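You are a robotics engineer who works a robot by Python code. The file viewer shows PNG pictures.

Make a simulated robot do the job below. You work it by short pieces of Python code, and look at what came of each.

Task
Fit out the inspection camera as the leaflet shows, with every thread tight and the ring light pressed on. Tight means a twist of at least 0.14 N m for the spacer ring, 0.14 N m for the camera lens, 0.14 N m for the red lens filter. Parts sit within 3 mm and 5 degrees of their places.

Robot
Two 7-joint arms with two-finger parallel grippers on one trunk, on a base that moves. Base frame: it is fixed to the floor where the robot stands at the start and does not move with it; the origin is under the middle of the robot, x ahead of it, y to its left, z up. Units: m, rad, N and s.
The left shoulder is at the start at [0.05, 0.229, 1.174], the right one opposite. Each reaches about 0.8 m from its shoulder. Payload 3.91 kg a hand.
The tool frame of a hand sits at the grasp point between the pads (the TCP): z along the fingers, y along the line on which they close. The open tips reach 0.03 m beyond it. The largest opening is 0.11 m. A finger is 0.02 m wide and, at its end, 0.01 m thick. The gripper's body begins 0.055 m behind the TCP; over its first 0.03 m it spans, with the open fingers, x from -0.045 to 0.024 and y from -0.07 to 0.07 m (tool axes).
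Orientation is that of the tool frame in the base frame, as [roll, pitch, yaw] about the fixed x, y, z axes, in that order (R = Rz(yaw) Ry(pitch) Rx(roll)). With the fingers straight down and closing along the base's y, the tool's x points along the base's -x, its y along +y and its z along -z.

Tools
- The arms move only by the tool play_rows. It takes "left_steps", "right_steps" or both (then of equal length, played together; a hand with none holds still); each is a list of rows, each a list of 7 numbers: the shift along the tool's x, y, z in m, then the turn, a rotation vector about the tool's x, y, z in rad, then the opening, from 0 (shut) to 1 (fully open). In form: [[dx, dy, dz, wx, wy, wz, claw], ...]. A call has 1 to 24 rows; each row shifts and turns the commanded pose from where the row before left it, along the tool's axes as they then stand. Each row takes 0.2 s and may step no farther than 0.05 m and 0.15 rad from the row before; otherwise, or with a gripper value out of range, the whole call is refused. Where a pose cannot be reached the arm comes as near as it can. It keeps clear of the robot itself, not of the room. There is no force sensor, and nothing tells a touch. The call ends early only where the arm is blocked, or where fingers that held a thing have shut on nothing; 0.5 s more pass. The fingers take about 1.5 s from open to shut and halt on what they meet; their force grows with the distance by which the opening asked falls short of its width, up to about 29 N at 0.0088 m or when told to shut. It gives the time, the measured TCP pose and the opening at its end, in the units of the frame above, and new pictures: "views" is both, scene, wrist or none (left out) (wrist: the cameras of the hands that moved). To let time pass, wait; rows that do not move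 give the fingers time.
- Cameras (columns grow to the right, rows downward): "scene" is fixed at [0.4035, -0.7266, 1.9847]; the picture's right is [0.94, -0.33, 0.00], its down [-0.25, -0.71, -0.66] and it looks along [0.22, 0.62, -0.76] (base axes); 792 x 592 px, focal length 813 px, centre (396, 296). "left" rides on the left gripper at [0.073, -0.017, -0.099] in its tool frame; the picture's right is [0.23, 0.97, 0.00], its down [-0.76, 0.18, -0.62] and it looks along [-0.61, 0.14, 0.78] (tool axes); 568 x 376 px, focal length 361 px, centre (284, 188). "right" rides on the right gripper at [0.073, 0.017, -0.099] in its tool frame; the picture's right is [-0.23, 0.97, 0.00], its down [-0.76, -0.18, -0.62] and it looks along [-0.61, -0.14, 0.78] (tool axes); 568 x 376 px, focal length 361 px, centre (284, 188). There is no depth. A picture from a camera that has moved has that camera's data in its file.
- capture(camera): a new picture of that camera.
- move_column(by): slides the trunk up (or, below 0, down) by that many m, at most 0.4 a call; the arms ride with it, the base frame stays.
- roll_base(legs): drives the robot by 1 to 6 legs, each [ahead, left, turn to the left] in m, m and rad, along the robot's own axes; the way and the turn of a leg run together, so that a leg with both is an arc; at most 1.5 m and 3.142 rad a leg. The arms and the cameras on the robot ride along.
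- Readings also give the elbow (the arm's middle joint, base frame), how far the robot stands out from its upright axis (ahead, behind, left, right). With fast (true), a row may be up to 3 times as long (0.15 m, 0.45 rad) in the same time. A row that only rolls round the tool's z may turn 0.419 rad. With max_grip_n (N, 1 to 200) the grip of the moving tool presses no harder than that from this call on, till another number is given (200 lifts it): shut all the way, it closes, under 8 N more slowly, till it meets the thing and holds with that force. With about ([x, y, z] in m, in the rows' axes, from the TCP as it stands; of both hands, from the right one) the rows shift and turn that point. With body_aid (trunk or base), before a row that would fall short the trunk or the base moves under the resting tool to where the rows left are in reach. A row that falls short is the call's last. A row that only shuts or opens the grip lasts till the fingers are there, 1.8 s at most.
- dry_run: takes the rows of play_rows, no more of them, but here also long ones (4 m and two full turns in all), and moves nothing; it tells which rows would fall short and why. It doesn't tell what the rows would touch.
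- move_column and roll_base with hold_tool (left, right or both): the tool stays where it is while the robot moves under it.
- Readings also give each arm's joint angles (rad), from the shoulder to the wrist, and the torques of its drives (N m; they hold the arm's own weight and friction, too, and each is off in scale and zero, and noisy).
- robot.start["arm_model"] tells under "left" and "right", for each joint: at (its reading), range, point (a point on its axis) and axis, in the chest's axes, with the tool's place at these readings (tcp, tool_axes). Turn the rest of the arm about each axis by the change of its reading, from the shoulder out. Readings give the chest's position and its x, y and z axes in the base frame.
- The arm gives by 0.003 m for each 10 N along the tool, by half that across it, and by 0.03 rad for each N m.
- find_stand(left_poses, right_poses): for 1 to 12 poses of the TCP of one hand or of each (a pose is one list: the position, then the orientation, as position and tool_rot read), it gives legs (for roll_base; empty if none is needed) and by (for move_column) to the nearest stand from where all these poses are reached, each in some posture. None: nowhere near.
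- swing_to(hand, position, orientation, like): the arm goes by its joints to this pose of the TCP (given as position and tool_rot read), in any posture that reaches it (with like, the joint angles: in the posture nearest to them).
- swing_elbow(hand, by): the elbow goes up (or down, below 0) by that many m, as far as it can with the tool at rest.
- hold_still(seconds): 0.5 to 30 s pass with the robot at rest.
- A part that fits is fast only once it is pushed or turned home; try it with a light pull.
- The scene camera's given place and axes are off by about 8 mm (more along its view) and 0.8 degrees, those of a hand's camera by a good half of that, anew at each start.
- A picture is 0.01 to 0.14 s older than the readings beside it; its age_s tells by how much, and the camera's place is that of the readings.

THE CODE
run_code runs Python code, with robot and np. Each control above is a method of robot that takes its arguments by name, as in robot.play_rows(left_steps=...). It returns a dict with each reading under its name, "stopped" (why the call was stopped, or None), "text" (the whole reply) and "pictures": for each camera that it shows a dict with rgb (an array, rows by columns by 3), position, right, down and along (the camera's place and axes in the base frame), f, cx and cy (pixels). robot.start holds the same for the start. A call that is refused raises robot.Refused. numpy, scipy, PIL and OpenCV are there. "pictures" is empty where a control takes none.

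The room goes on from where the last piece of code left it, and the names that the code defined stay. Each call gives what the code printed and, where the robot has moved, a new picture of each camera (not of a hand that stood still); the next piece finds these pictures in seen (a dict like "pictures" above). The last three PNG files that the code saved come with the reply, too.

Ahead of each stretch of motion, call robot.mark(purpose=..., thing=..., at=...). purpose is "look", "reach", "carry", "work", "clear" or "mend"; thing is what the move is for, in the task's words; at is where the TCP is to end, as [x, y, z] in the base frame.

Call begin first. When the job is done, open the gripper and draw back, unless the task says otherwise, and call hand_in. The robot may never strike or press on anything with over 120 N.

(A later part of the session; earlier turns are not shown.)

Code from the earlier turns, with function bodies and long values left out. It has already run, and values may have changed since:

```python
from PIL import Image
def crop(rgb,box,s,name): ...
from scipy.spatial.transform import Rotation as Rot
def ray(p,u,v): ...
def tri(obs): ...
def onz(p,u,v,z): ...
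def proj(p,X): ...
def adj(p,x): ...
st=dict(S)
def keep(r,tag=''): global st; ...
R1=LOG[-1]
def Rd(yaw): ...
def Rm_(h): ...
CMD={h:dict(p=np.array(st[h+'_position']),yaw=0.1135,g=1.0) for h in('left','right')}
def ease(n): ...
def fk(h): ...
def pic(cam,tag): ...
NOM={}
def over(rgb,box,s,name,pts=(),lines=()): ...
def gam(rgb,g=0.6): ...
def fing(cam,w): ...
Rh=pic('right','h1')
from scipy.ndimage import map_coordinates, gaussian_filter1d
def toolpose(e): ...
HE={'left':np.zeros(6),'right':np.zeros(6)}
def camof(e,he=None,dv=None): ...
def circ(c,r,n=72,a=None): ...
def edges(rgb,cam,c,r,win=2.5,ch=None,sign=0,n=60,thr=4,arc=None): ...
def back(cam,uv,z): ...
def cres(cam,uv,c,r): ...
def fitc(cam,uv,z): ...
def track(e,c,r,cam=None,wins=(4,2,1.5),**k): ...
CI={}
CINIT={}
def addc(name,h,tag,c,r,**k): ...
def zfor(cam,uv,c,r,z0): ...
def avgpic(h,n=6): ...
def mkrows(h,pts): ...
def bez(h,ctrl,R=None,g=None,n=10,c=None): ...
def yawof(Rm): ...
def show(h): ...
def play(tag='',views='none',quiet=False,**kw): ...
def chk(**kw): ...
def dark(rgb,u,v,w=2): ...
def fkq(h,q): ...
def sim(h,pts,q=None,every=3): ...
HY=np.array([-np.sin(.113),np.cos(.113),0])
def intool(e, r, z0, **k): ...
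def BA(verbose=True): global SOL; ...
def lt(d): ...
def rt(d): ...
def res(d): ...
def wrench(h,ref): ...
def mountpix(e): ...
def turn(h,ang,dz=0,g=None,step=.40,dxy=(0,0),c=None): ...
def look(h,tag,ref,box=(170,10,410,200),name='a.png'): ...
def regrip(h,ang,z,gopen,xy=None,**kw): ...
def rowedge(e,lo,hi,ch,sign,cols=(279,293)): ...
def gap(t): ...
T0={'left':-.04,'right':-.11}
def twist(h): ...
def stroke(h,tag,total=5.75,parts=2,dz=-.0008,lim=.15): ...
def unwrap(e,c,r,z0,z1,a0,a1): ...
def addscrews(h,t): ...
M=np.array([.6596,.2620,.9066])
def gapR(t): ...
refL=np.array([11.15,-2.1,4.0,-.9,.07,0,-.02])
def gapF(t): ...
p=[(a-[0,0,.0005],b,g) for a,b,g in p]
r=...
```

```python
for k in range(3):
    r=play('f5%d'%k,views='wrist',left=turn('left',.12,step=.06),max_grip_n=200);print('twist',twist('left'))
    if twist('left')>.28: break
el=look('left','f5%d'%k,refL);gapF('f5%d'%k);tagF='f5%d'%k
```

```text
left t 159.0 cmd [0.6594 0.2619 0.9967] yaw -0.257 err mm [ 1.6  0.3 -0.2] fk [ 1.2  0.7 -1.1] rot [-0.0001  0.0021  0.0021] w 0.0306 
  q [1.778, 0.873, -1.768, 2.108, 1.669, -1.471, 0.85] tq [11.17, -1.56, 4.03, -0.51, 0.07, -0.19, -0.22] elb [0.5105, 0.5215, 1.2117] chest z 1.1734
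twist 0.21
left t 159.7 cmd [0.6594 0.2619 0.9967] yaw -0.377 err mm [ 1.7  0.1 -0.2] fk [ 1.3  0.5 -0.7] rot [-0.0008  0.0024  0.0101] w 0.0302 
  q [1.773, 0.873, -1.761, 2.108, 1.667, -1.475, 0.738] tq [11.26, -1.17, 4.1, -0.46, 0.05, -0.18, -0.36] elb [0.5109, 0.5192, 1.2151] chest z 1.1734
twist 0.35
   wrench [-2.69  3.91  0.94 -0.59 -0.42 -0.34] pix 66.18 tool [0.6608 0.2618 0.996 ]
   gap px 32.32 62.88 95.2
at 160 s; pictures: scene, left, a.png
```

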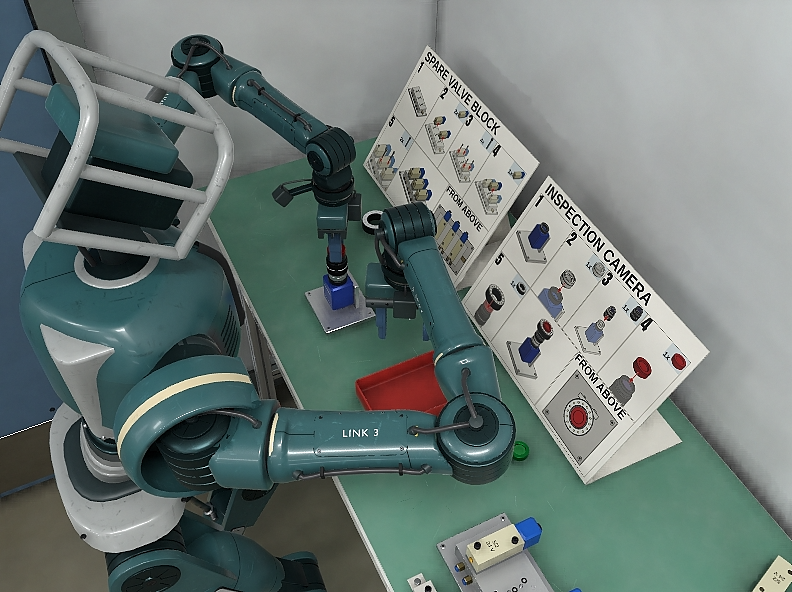

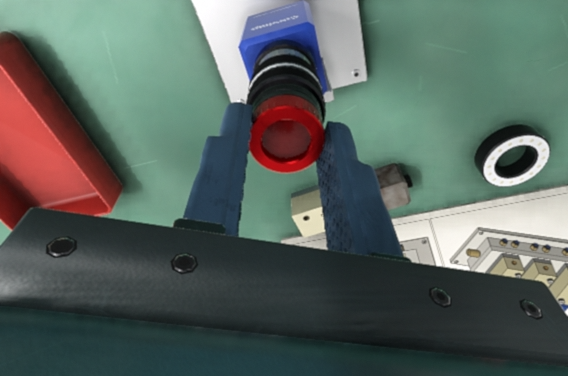

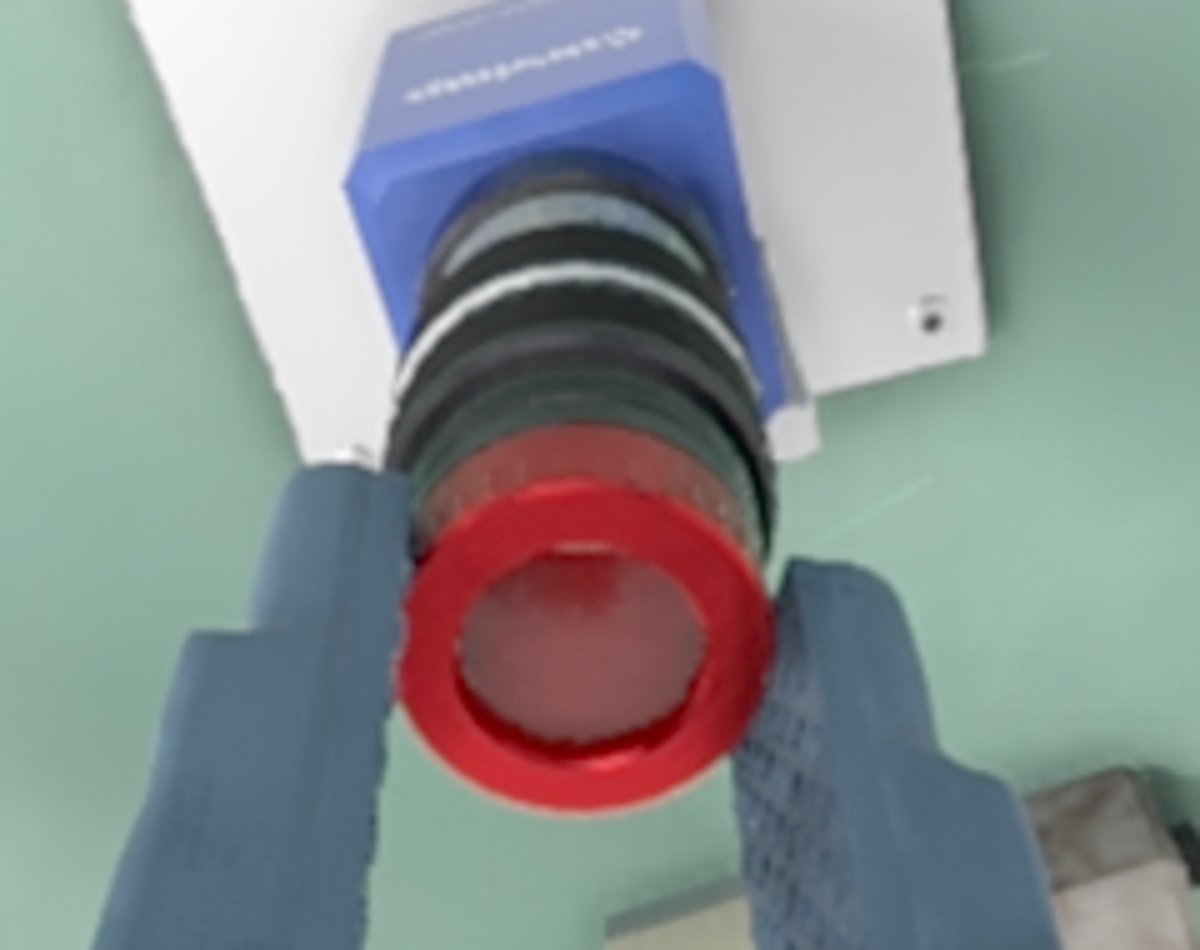

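```python
for t in('m8','m9','f4'): addc('rl','left',t,CINIT['rl'][:3],.0276,ch=[1,0,0],sign=-1,thr=20)
addscrews('left','f4');addscrews('left','f1');CI.pop('lt');BA(False);print(CINIT['rl'],HE['left'])
e=pic('left','h5');print('valve knob',onz(camof(e),81,137,.84),'leaf',onz(camof(e),230,218,.819),onz(camof(e),340,236,.819))
rl=CINIT['rl'];c=CMD['left']
robot.mark(purpose='clear',thing='red lens filter',at=[.66,.262,1.03])
r=play('c7',left=[(c['p'],c['R'],.5)],quiet=True)
CMD['left']['p']=CMD['left']['p']+[.0008,.0002,-.0002]
p=bez('left',[[.66,.262,1.10],[.74,.38,1.08],[rl[0],rl[1],1.0],[rl[0],rl[1],.885]],R=Rd(-.1),g=.68,n=14);chk(left=p);print([q[0].round(3).tolist() for q in p[:6]])
robot.mark(purpose='reach',thing='ring light',at=[float(rl[0]),float(rl[1]),.852])
r=play('h7',views='wrist',left=p)
el=pic('left','h7');el['rgb']=avgpic('left',4);cm=camof(el);cam=adj(NOM['left'],HE['left'])
u=addc('rl','left','h7',rl[:3],.0276,ch=[1,0,0],sign=-1,thr=20);print(el['tp'][0])
over(gam(el['rgb']),(170,20,410,190),6,'a.png',pts=u)
```

```text
rl left m8 60 [0.795  0.4525 0.8377] 0.02767 rms 0.12
rl left m9 60 [0.7956 0.4532 0.8377] 0.0276 rms 0.13
rl left f4 60 [0.7957 0.4527 0.8377] 0.02769 rms 0.17
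fl [0.2 0.5]
nr [-0.1 -0.7]
fl [-0.4 -0.6]
[0.79550289 0.45252691 0.8375107  0.02763712] [ 0.00406801 -0.00246351 -0.00704435 -0.01138728 -0.0046777   0.00875605]
valve knob [0.79679949 0.36459996 0.84      ] leaf [0.86050354 0.48623287 0.819     ] [0.85016838 0.59363981 0.819     ]
left 14 max step 0.0355 0.026
every row is in reach
[[0.661, 0.263, 1.01], [0.664, 0.267, 1.028], [0.672, 0.279, 1.047], [0.686, 0.3, 1.059], [0.705, 0.326, 1.061], [0.724, 0.354, 1.053]]
left t 163.9 cmd [0.7955 0.4525 0.885 ] yaw -0.1 err mm [ 0.4 -0.4 -0.7] fk [-0.3 -1.3 -0.9] rot [0.0039 0.0026 0.0014] w 0.0752 
  q [1.524, 0.86, -1.82, 1.285, 1.62, -1.292, 0.206] tq [15.31, 0.04, 4.02, -0.06, 0.08, -0.08, 0.0] elb [0.5164, 0.5193, 1.1564] chest z 1.1716
rl left h7 60 [0.7957 0.4525 0.8375] 0.02738 rms 0.14
[0.79575952 0.45102797 0.88429511]
at 164 s; pictures: scene, left, a.png
```

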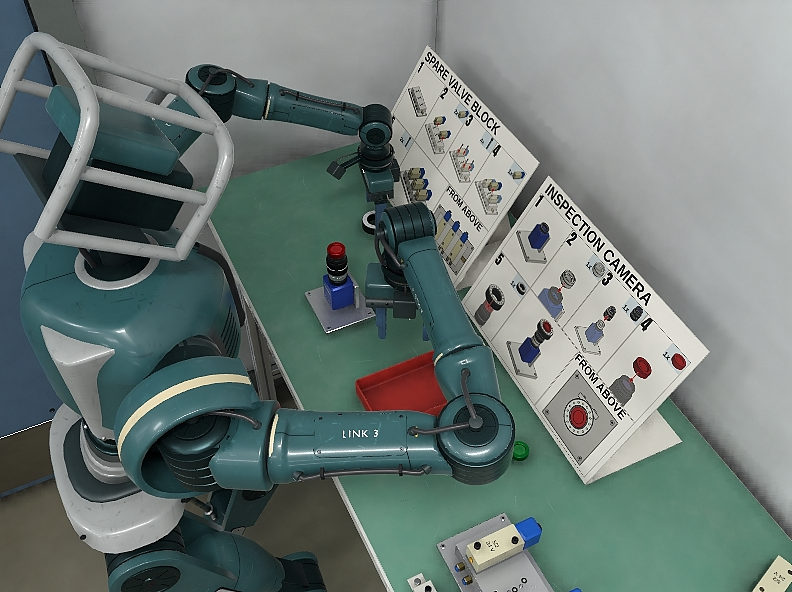

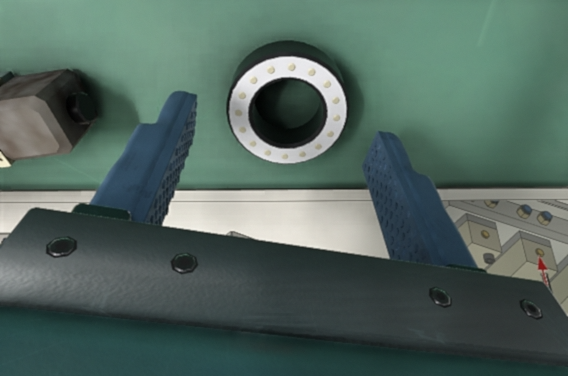

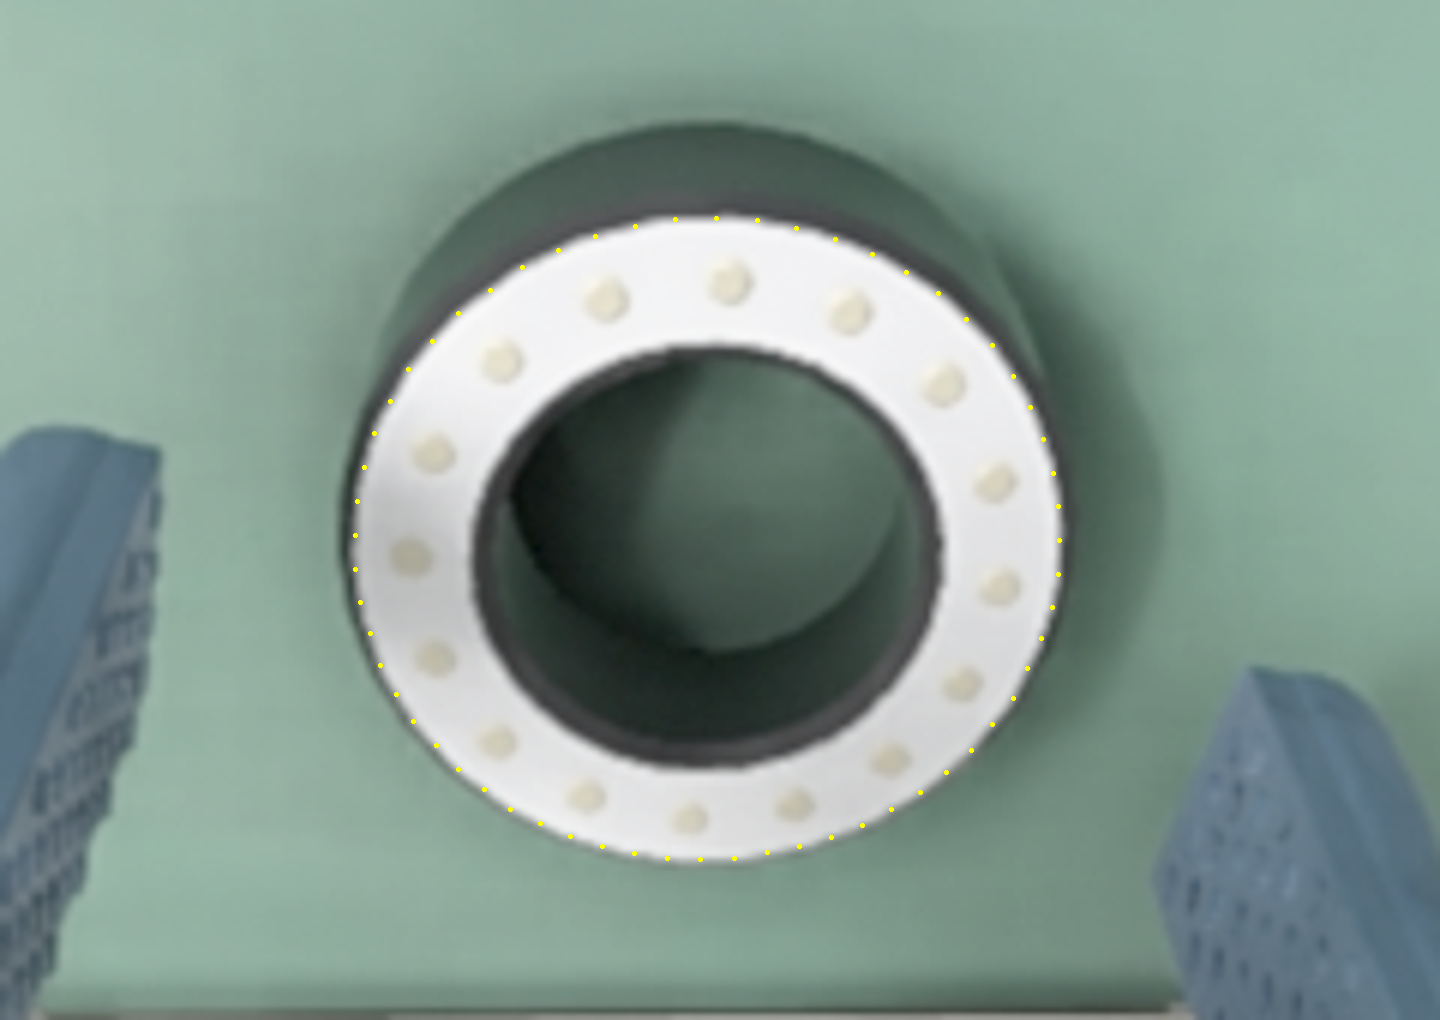

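```python
CMD['left']['p']=CMD['left']['p']+[.0001,-.0011,-.0006];CMD['left']['R']=Rot.from_rotvec([.001,.002,0]).as_matrix()@CMD['left']['R']
p=bez('left',[[.7956,.4526,.8517]],R=Rd(-.1),g=.62,n=3);p.append((p[-1][0],p[-1][1],0.))
r=play('g7',views='wrist',left=p,max_grip_n=200)
el=pic('left','g7');el['rgb']=avgpic('left',4);cm=camof(el);zr=el['tp'][0][2]-.8375
c,uv=intool(el,.0274,zr,ch=[1,0,0],sign=-1,thr=15);cR=fitc(cam,uv,zr)[0];print(c,fitc(cam,uv,zr))
over(gam(el['rgb']),(170,50,410,220),5,'a.png',pts=uv)
def ledphase(e,cm,c):
    a=np.linspace(0,2*np.pi,720,endpoint=False);q=proj(cm,circ(c,.023,a=a));im=e['rgb'].astype(float)
    v=map_coordinates(im[...,0]-im[...,2],[q[:,1]-.5,q[:,0]-.5],order=1);return np.degrees(np.angle((v*np.exp(16j*a)).sum())/16)
e=pic('left','h7');print('LED phase in base',ledphase(e,camof(e),CINIT['rl'][:3]))
# rectify the leaflet's top view
cs=camof(pic('right','stand'));ch=camof(Rh)
A=np.array([.9172,-.2258,.8245]);scr=tri([(cs,187,137),(ch,555.5,109)]);print(scr)
up=scr[0]-A;up-=HY*(up@HY);up/=np.linalg.norm(up);print(up)
s_,t_=np.meshgrid(np.linspace(.16,0,900),np.linspace(.16,0,900));X=A+s_[...,None]*HY+t_[...,None]*up;uv=proj(ch,X)
Image.fromarray(np.stack([map_coordinates(Rh['rgb'][...,k].astype(float),[uv[...,1]-.5,uv[...,0]-.5],order=3) for k in range(3)],-1).clip(0,255).astype(np.uint8)).save('b.png')
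s_,t_=np.meshgrid(np.linspace(.29,.13,900),np.linspace(.16,0,900));X=A+s_[...,None]*HY+t_[...,None]*up;uv=proj(cs,X)
Image.fromarray(np.stack([map_coordinates(R1['rgb'][...,k].astype(float),[uv[...,1]-.5,uv[...,0]-.5],order=3) for k in range(3)],-1).clip(0,255).astype(np.uint8)).save('c.png')
```

```text
left t 165.9 cmd [0.7956 0.4526 0.8517] yaw -0.1 err mm [2.6 0.5 0.4] fk [ 0.6  1.4 -0.7] rot [-0.0019 -0.0028 -0.0026] w 0.0559 
  q [1.457, 0.834, -1.836, 1.229, 1.616, -1.215, 0.182] tq [15.23, 0.16, 3.74, -0.37, 0.14, -0.12, -0.03] elb [0.5204, 0.513, 1.1437] chest z 1.1749
[5.16116037e-04 5.77907085e-05 1.47775453e-02] (array([ 8.71967817e-04, -3.35828736e-05,  1.42163921e-02]), np.float64(0.027273423640002323))
LED phase in base 3.300156397717848
(array([ 0.9141, -0.0921,  0.8422]), [0.001, 0.001])
[0.55744373 0.06326063 0.82780105]
at 166 s; pictures: scene, left, a.png, b.png, c.png
```

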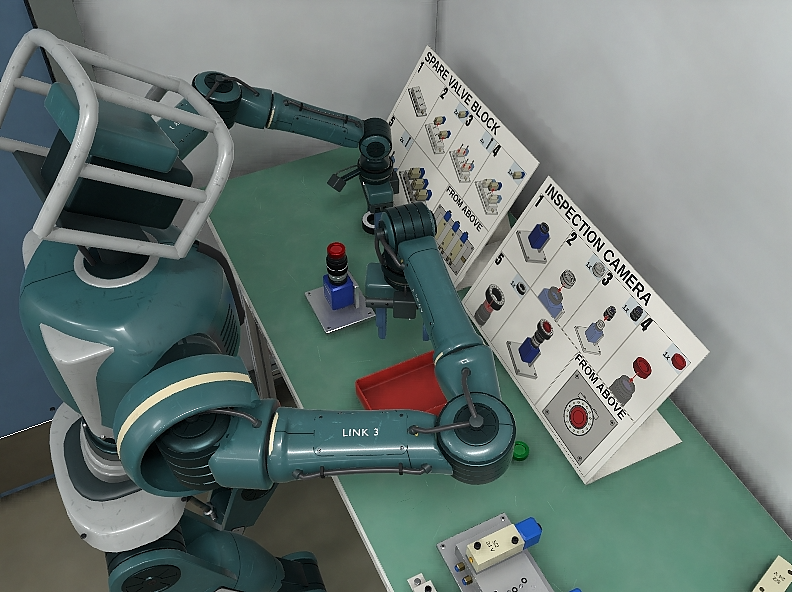

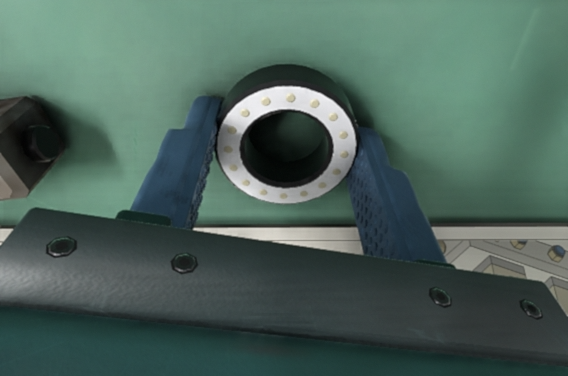

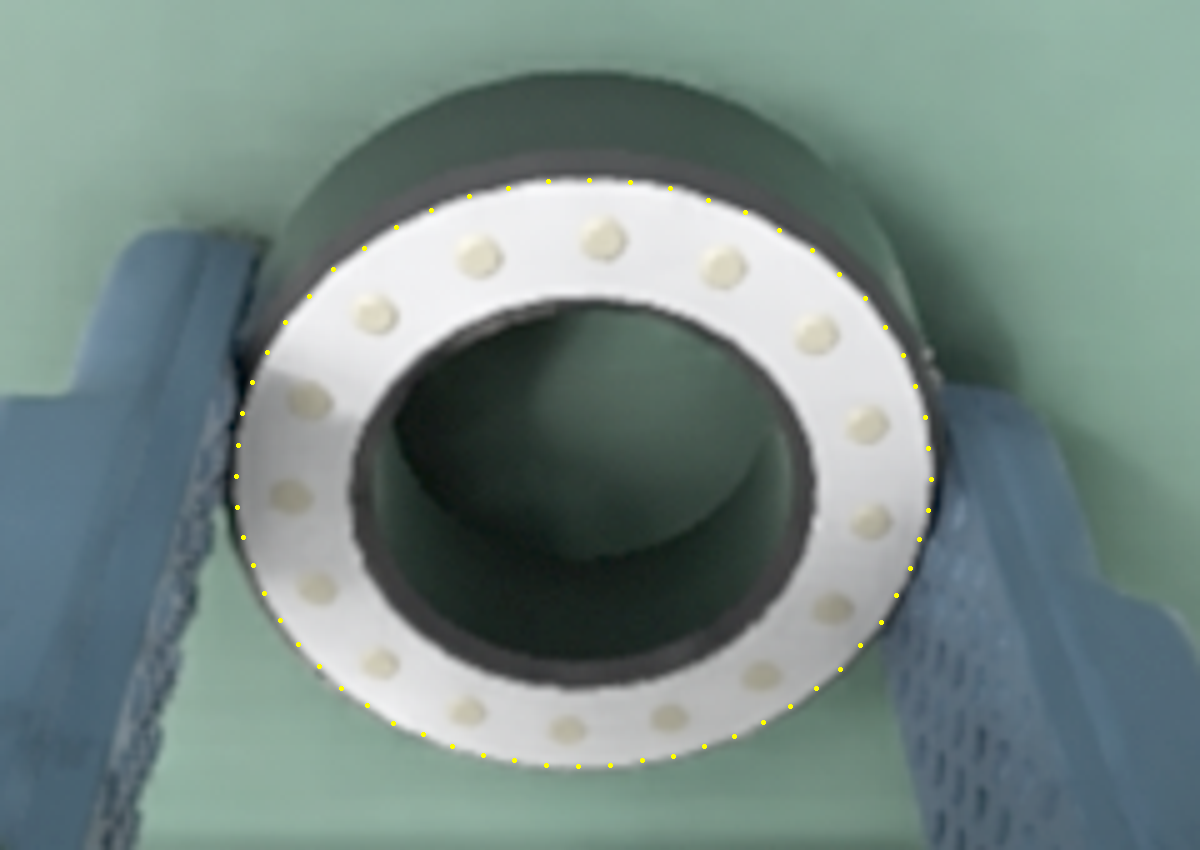

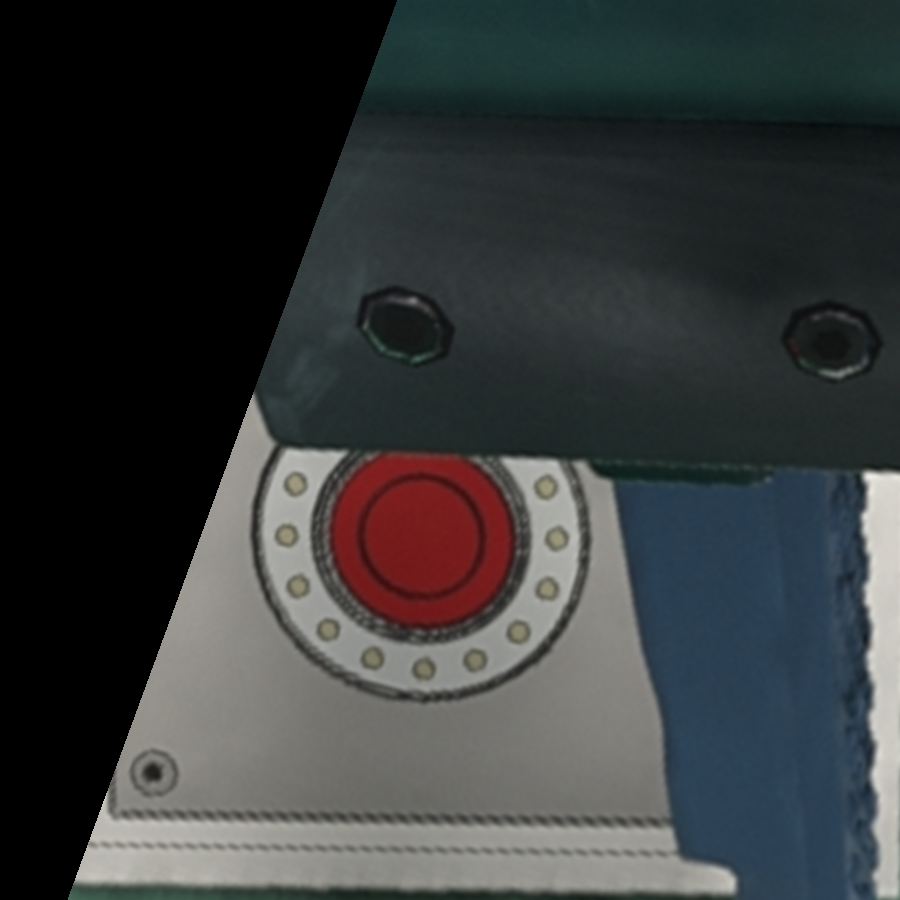

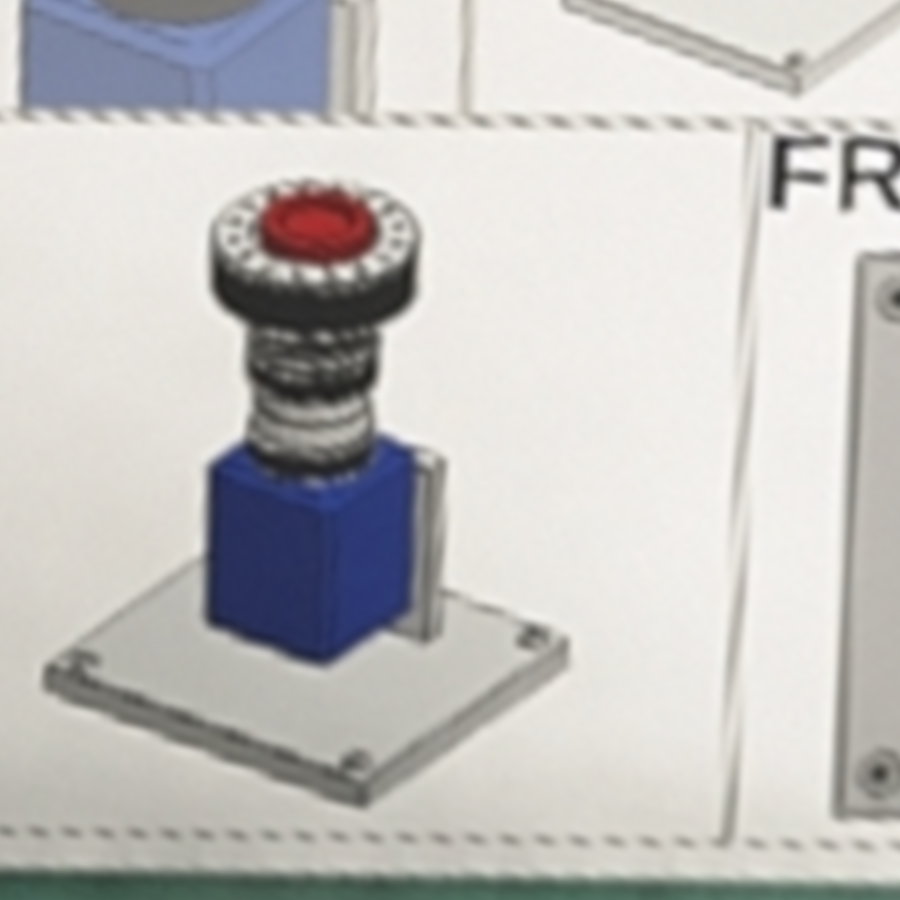

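```python
p=bez('left',[[.795,.452,1.04],[.72,.35,1.09],[.6604,.262,1.075]],R=Rd(-.043),n=18);chk(left=p);print([q[0].round(3).tolist() for q in p[8::2]])
robot.mark(purpose='carry',thing='ring light',at=[.6604,.262,1.007])
r=play('m11',views='wrist',left=p)
el=pic('left','m11');el['rgb']=avgpic('left',4);cm=camof(el);addscrews('left','m11');print(el['tp'][0])
c,uv=intool(el,.0274,cR,ch=[1,0,0],sign=-1,thr=15);print(fitc(cam,uv,cR[2]))
FT=np.array([.6596,.262,.9738])
over(gam(el['rgb']),(190,0,390,210),6,'a.png',lines=[proj(cm,circ(FT,.0158)),proj(cm,circ(FT,.0105))])
```

```text
left 18 max step 0.0279 0.004
every row is in reach
[[0.76, 0.404, 1.024], [0.734, 0.368, 1.057], [0.707, 0.329, 1.073], [0.683, 0.295, 1.077], [0.666, 0.27, 1.076]]
left t 169.9 cmd [0.6604 0.262  1.075 ] yaw -0.043 err mm [-0.9 -0.4  0.5] fk [-0.9  0.   1.6] rot [ 0.0025 -0.0011 -0.0056] w 0.0559 
  q [1.934, 0.862, -1.679, 2.065, 1.857, -1.613, 1.031] tq [10.92, -1.81, 4.02, -1.67, 0.18, -0.04, -0.08] elb [0.4998, 0.5173, 1.2468] chest z 1.1747
fr [-0.3 -0.4]
fl [-0.3 -0.1]
[0.65967601 0.26186243 1.07552574]
(array([ 8.94899262e-04, -3.23822734e-05,  1.42163921e-02]), np.float64(0.027238539091709476))
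at 170 s; pictures: scene, left, a.png
```

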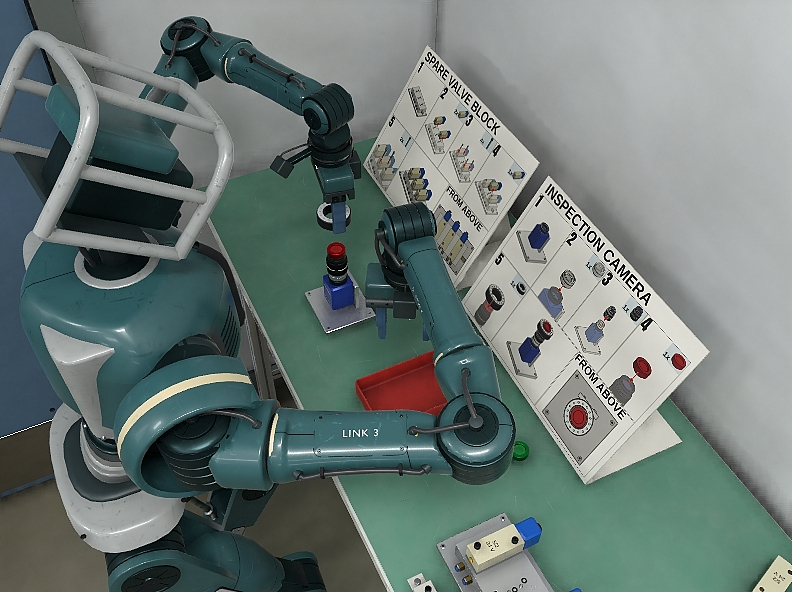

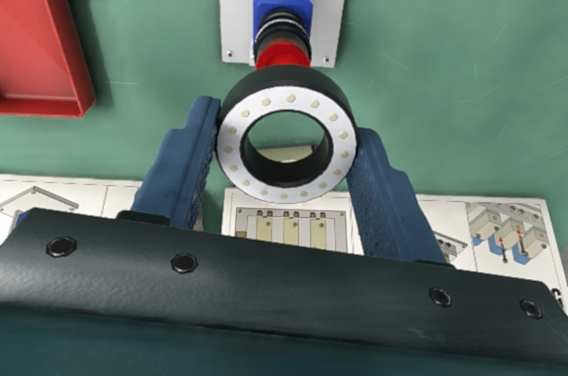

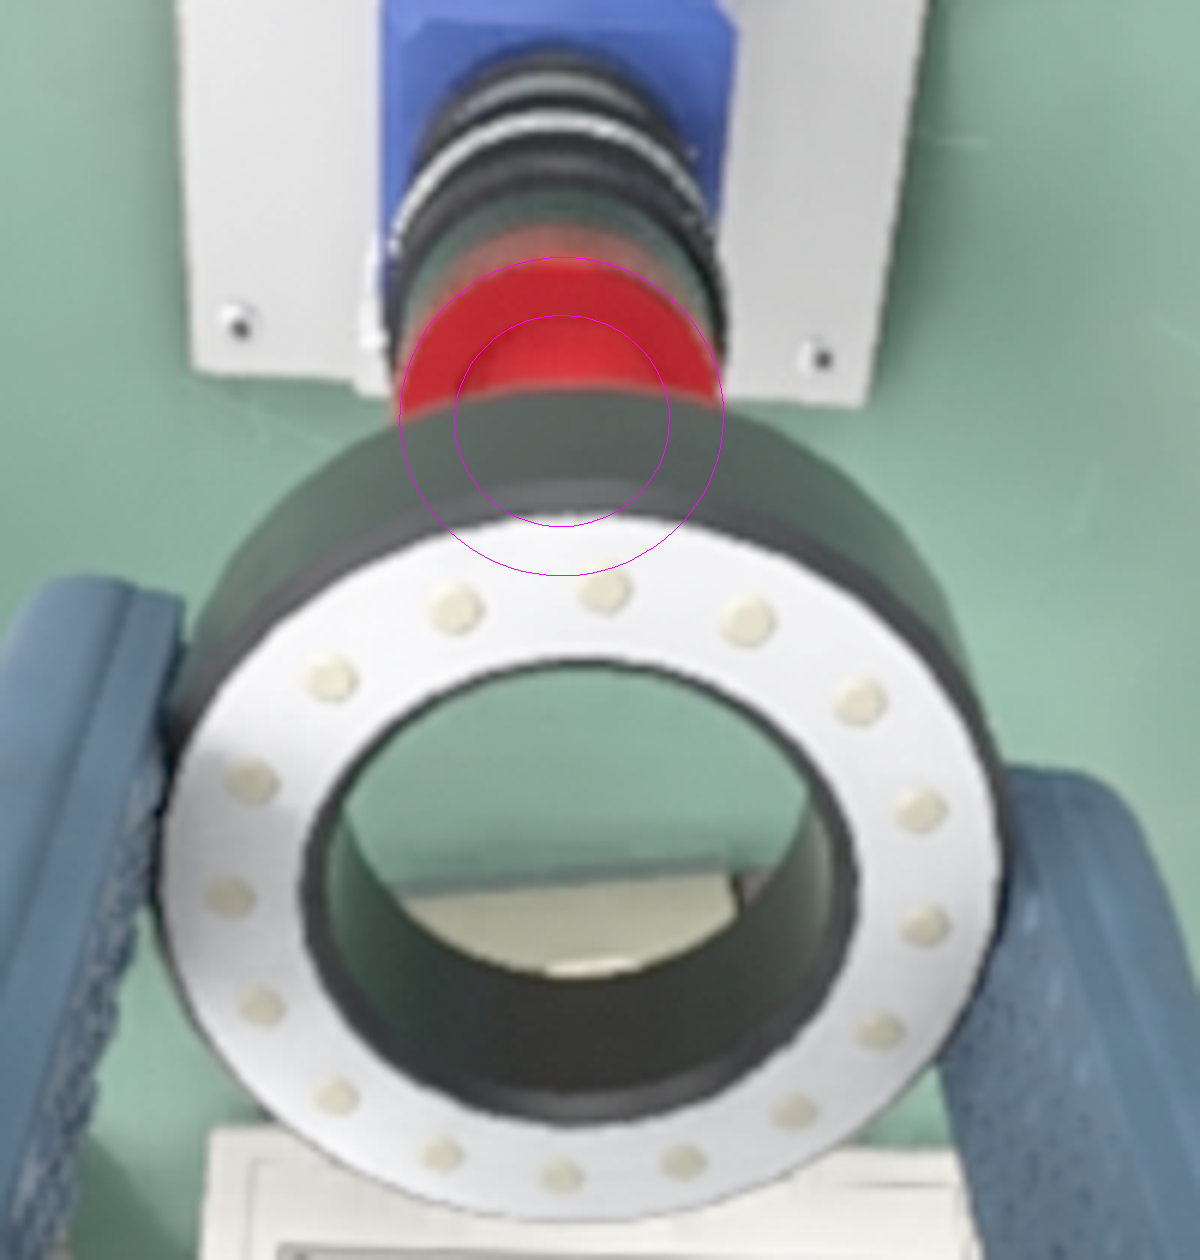

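```python
CMD['left']['p']=CMD['left']['p']+[-.0003,0,.0003]
r=play('m12',views='wrist',left=bez('left',[[.6604,.2618,1.010]],n=5))
el=pic('left','m12');el['rgb']=avgpic('left',4);cm=camof(el);addscrews('left','m12');print(el['tp'][0]);refL=np.array(st['left_joint torques'])
over(gam(el['rgb']),(190,10,390,210),6,'a.png',lines=[proj(cm,circ(FT,.0158)),proj(cm,circ(M,.018)),proj(cam,circ(cR+[0,0,.018],.0163))])
```

```text
left t 171.3 cmd [0.6604 0.2618 1.01  ] yaw -0.043 err mm [ 1.3  0.8 -0.8] fk [0.6 0.9 1.1] rot [-0.0009 -0.006  -0.0036] w 0.0559 
  q [1.801, 0.878, -1.745, 2.11, 1.693, -1.496, 1.054] tq [11.5, -2.35, 4.0, -0.85, 0.09, -0.07, 0.04] elb [0.506, 0.5198, 1.2211] chest z 1.1747
fr [0.1 0.3]
[0.66093779 0.26312361 1.00963939]
at 171 s; pictures: scene, left, a.png
```

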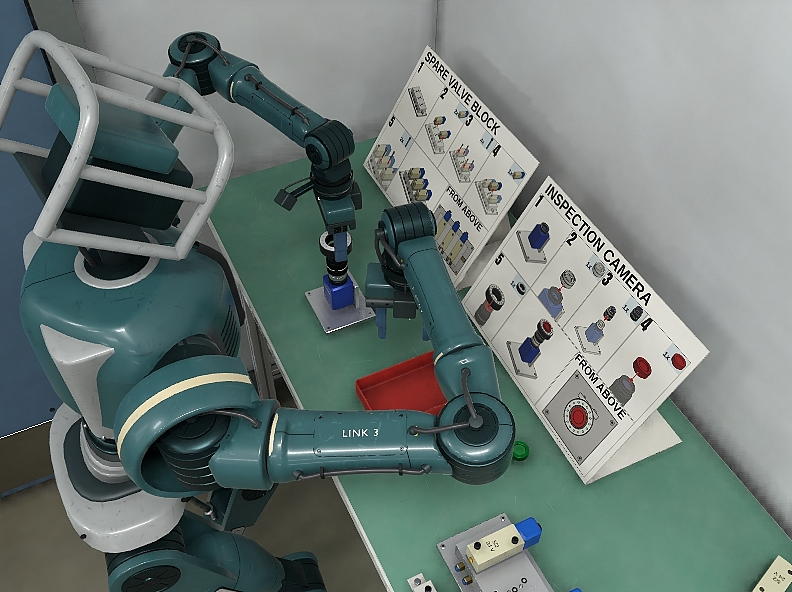

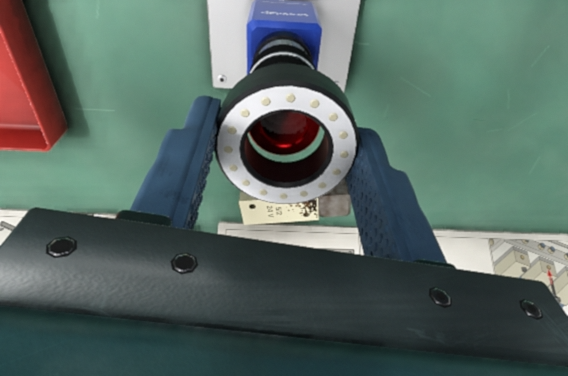

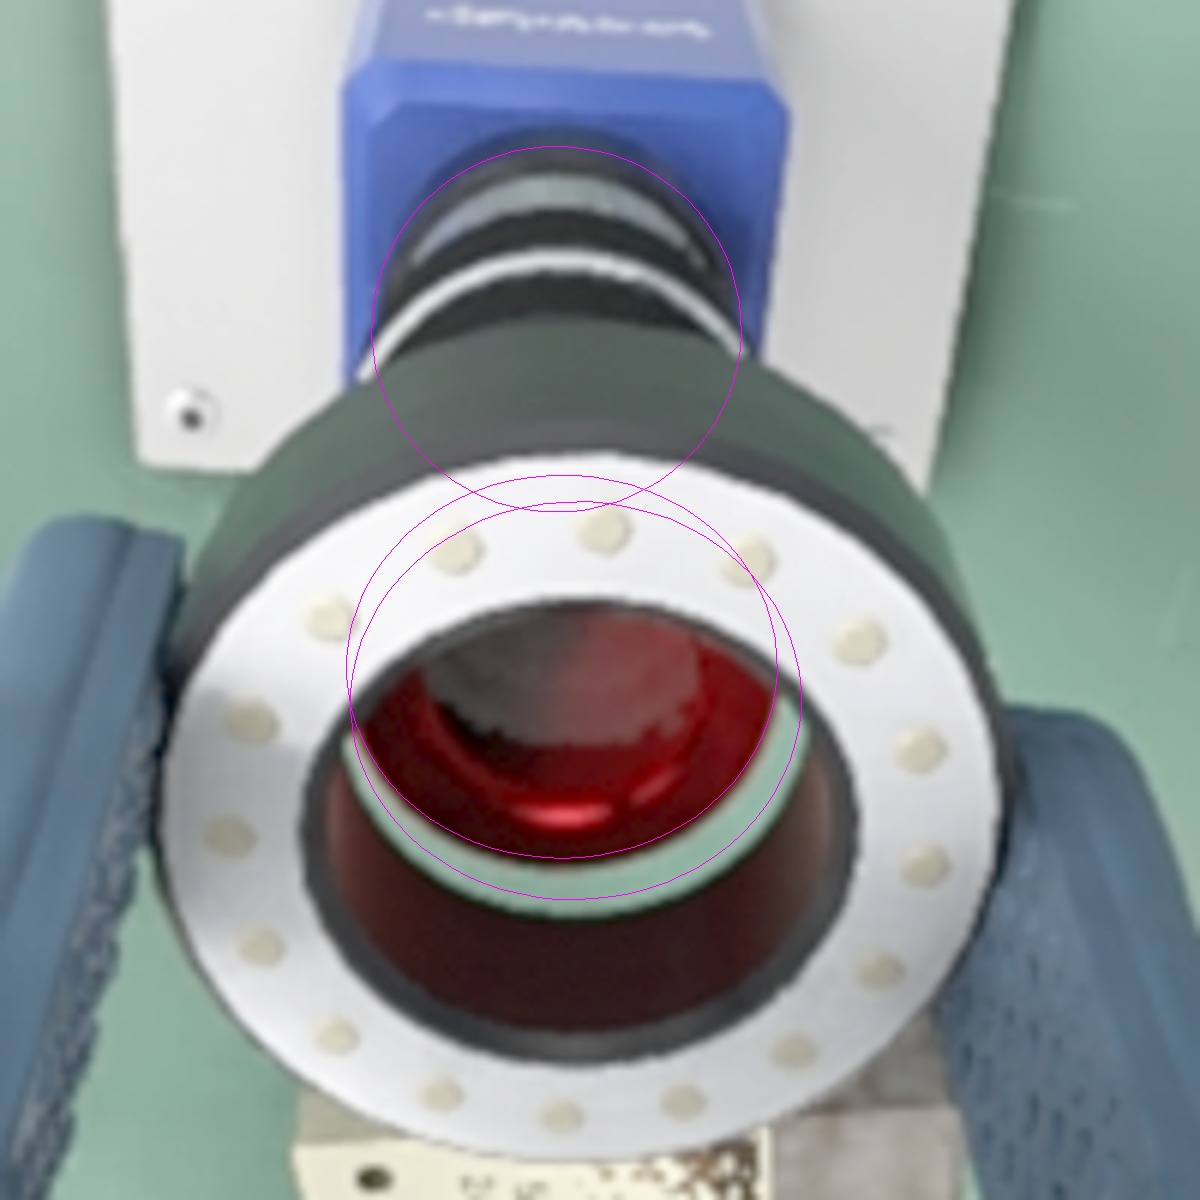

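```python
CMD['left']['R']=Rot.from_rotvec([0,-.003,0]).as_matrix()@CMD['left']['R']
xy=[.6600,.2609];Rr=Rd(-.043)
p=[(np.array([*xy,z]),Rr,0.) for z in(1.009,1.006,1.002,.998)]
r=play('p1',views='wrist',left=p);el=look('left','p1',refL,box=(170,10,410,220))
```

```text
left t 172.4 cmd [0.66   0.2609 0.998 ] yaw -0.043 err mm [0.1 2.8 1. ] fk [-0.2  1.3  1.9] rot [-0.0009 -0.006  -0.0056] w 0.0559 
  q [1.801, 0.874, -1.784, 2.117, 1.672, -1.463, 1.061] tq [11.16, -2.24, 3.91, -0.84, 0.05, 0.0, -0.08] elb [0.5071, 0.5219, 1.2178] chest z 1.1749
   wrench [ 0.13  0.61 -0.73 -0.17 -0.03 -0.12] pix 64.76 tool [0.6596 0.2628 0.9988]
at 172 s; pictures: scene, left, a.png
```

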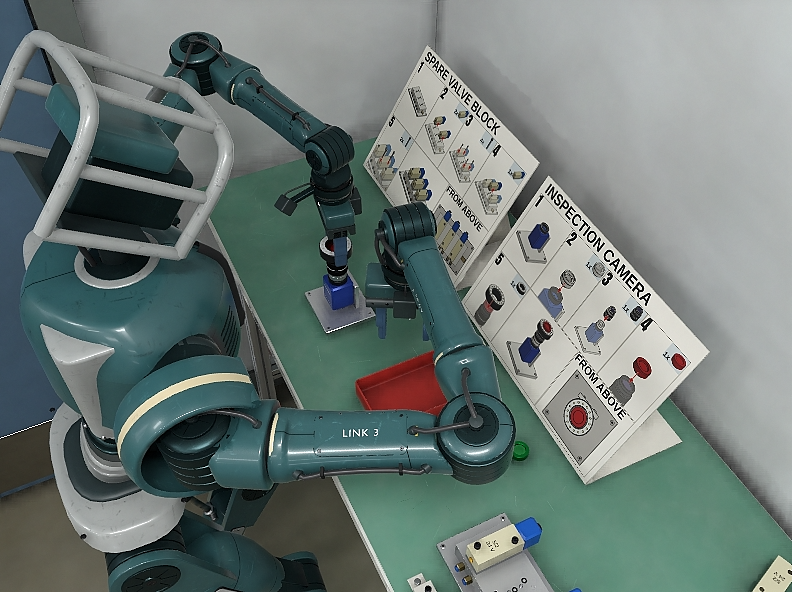

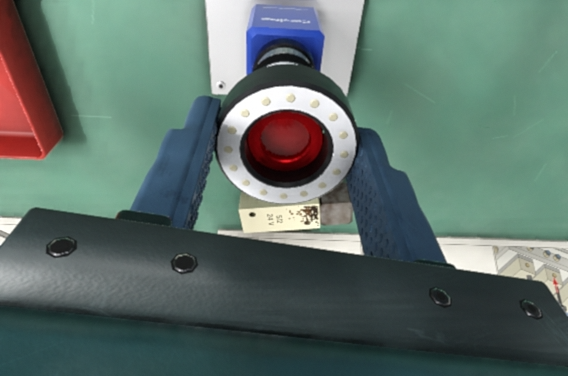

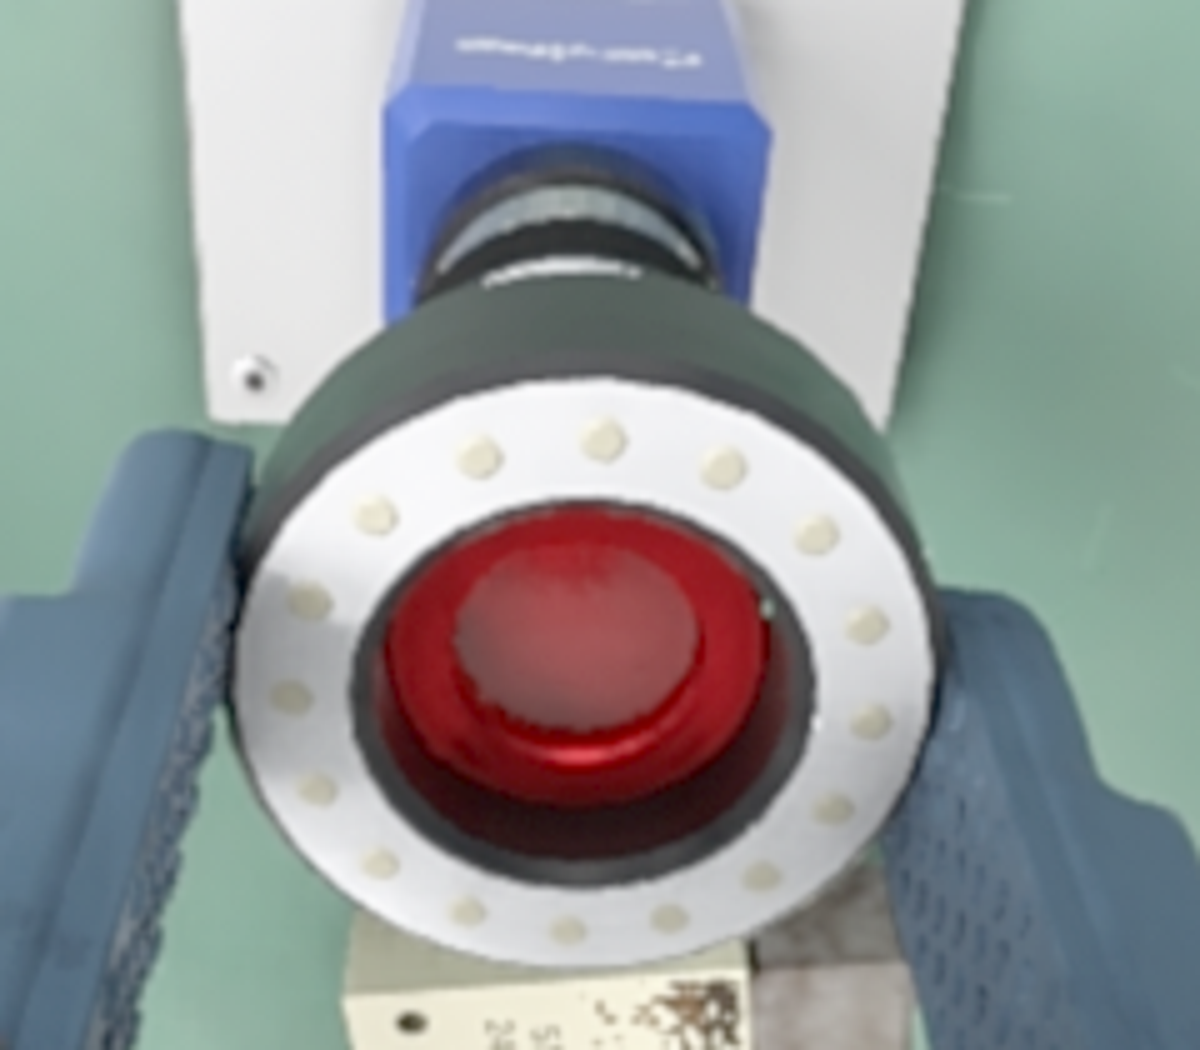

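```python
robot.mark(purpose='work',thing='ring light',at=[.6603,.262,.984])
xy=[.6602,.2606]
p=[(np.array([*xy,z]),Rr,0.) for z in(.994,.990,.986,.982,.979)]
r=play('p2',views='wrist',left=p);el=look('left','p2',refL,box=(170,10,410,220))
def ringstate(e):
    c,uv=intool(e,.0274,cR,ch=[1,0,0],sign=-1,thr=15);print('   ring in hand (x at same z)',fitc(cam,uv,cR[2]))
ringstate(el)
```

```text
left t 173.6 cmd [0.6602 0.2606 0.979 ] yaw -0.043 err mm [-0.6  2.2  5.7] fk [-0.3  1.4  5. ] rot [ 0.0033 -0.0072 -0.0036] w 0.0559 
  q [1.77, 0.869, -1.798, 2.114, 1.635, -1.442, 1.065] tq [7.08, -2.76, 1.81, -0.55, 0.0, 0.32, -0.09] elb [0.5107, 0.5172, 1.2128] chest z 1.1727
   wrench [  0.92  -1.27 -10.65  -0.08  -0.08  -0.13] pix 62.88 tool [0.6596 0.2621 0.9846]
   ring in hand (x at same z) (array([ 8.73168624e-04, -3.84683163e-05,  1.42163921e-02]), np.float64(0.027256690933499486))
at 174 s; pictures: scene, left, a.png
```

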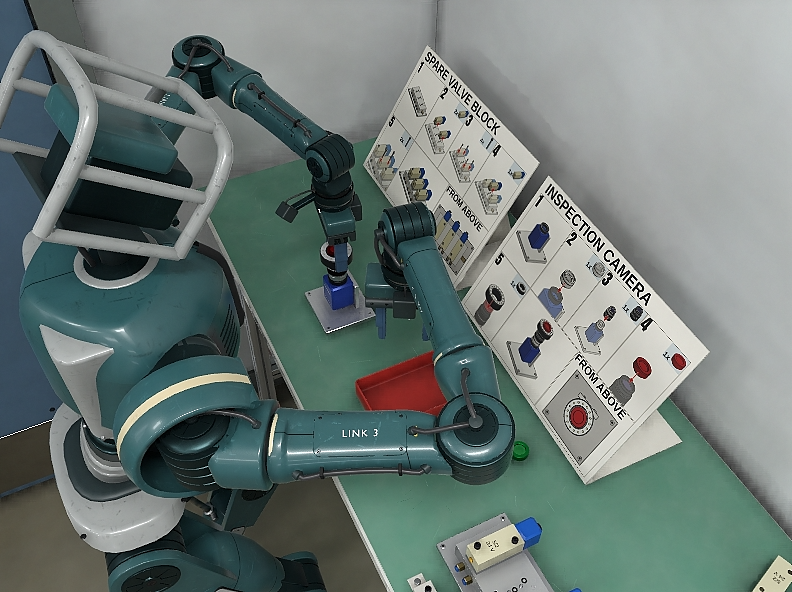

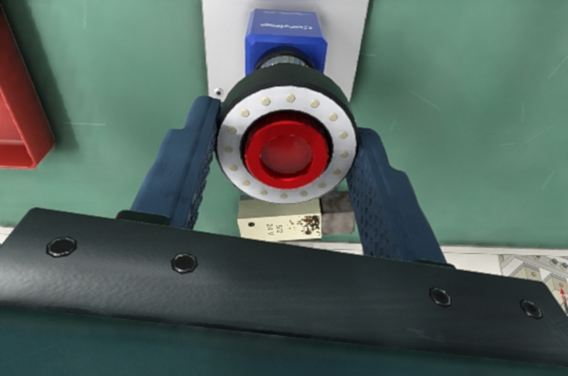

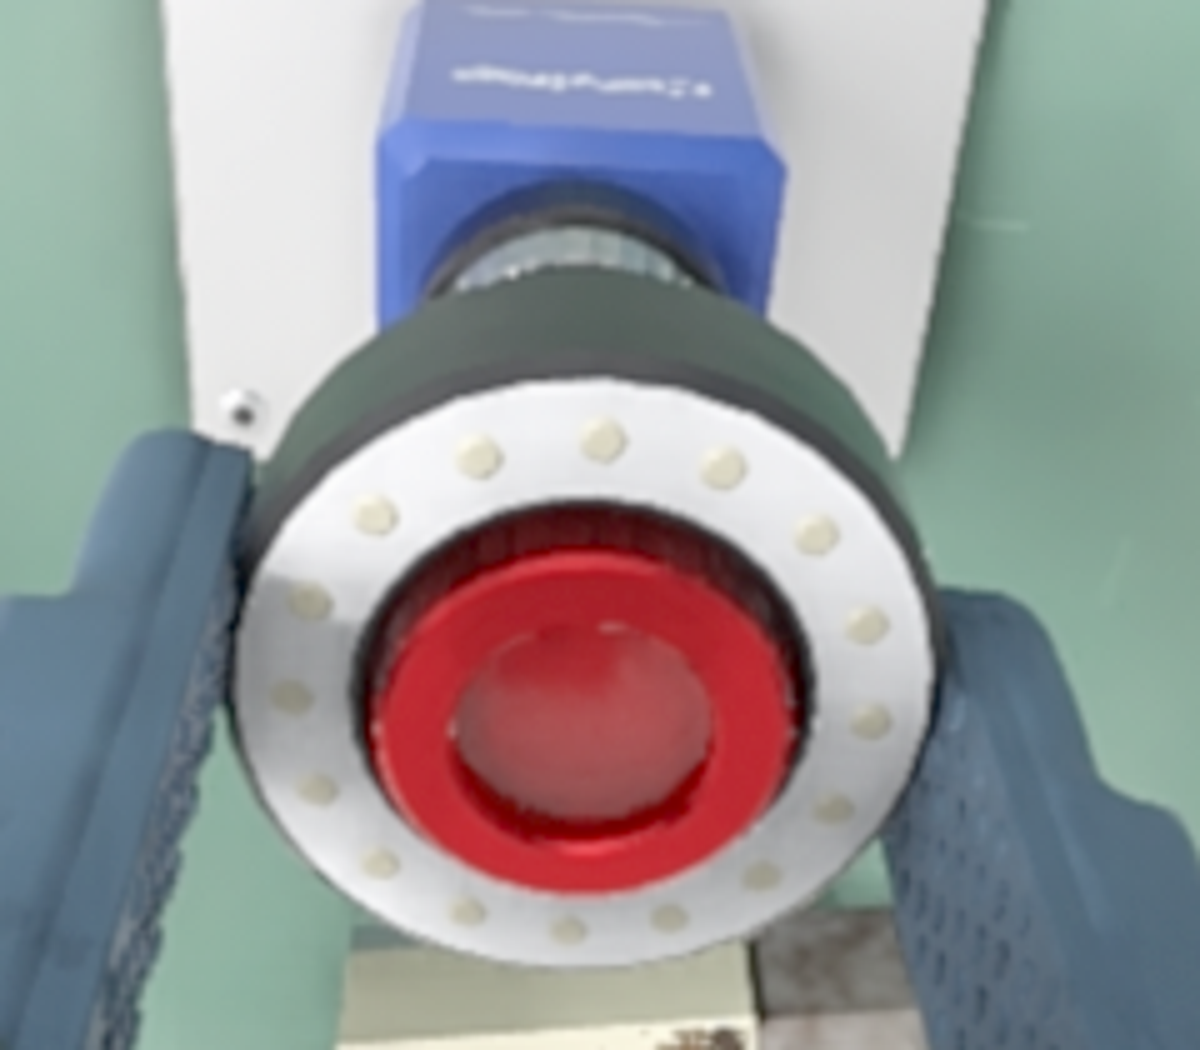

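```python
def proud(e):
    a=rowedge(e,181,196,[0,1,0],1);b=rowedge(e,198,208,[1,0,0],-1);c=rowedge(e,80,92,[1,0,0],1);d=rowedge(e,50,60,[0,1,0],1);print('   filter far edge',a,'ring far',b,'diff',round(b-a,2),'ring near',c,'spacer',d,round(c-d,2))
proud(el)
p=[(np.array([*xy,z]),Rr,0.) for z in(.977,.975,.9735)]
r=play('p3',views='wrist',left=p);el=look('left','p3',refL,box=(170,10,410,220));ringstate(el);proud(el)
```

```text
filter far edge 188.79 ring far 202.97 diff 14.18 ring near 86.25 spacer 56.01 30.24
left t 174.4 cmd [0.6602 0.2606 0.9735] yaw -0.043 err mm [-0.3  2.1 11. ] fk [ 0.5  1.9 11.5] rot [ 0.0003 -0.006  -0.0056] w 0.0559 
  q [1.765, 0.869, -1.796, 2.108, 1.637, -1.442, 1.059] tq [2.26, -2.25, -0.47, 0.35, 0.0, 0.64, 0.03] elb [0.5092, 0.5217, 1.213] chest z 1.1743
   wrench [-2.600e+00 -4.600e-01 -2.126e+01 -5.200e-01 -9.100e-01 -1.000e-02] pix 62.94 tool [0.6603 0.2624 0.985 ]
   ring in hand (x at same z) (array([ 8.11497722e-04, -3.01395501e-05,  1.42163921e-02]), np.float64(0.027268907571177014))
   filter far edge 189.06 ring far 203.04 diff 13.98 ring near 86.41 spacer 55.91 30.5
at 174 s; pictures: scene, a.png
```

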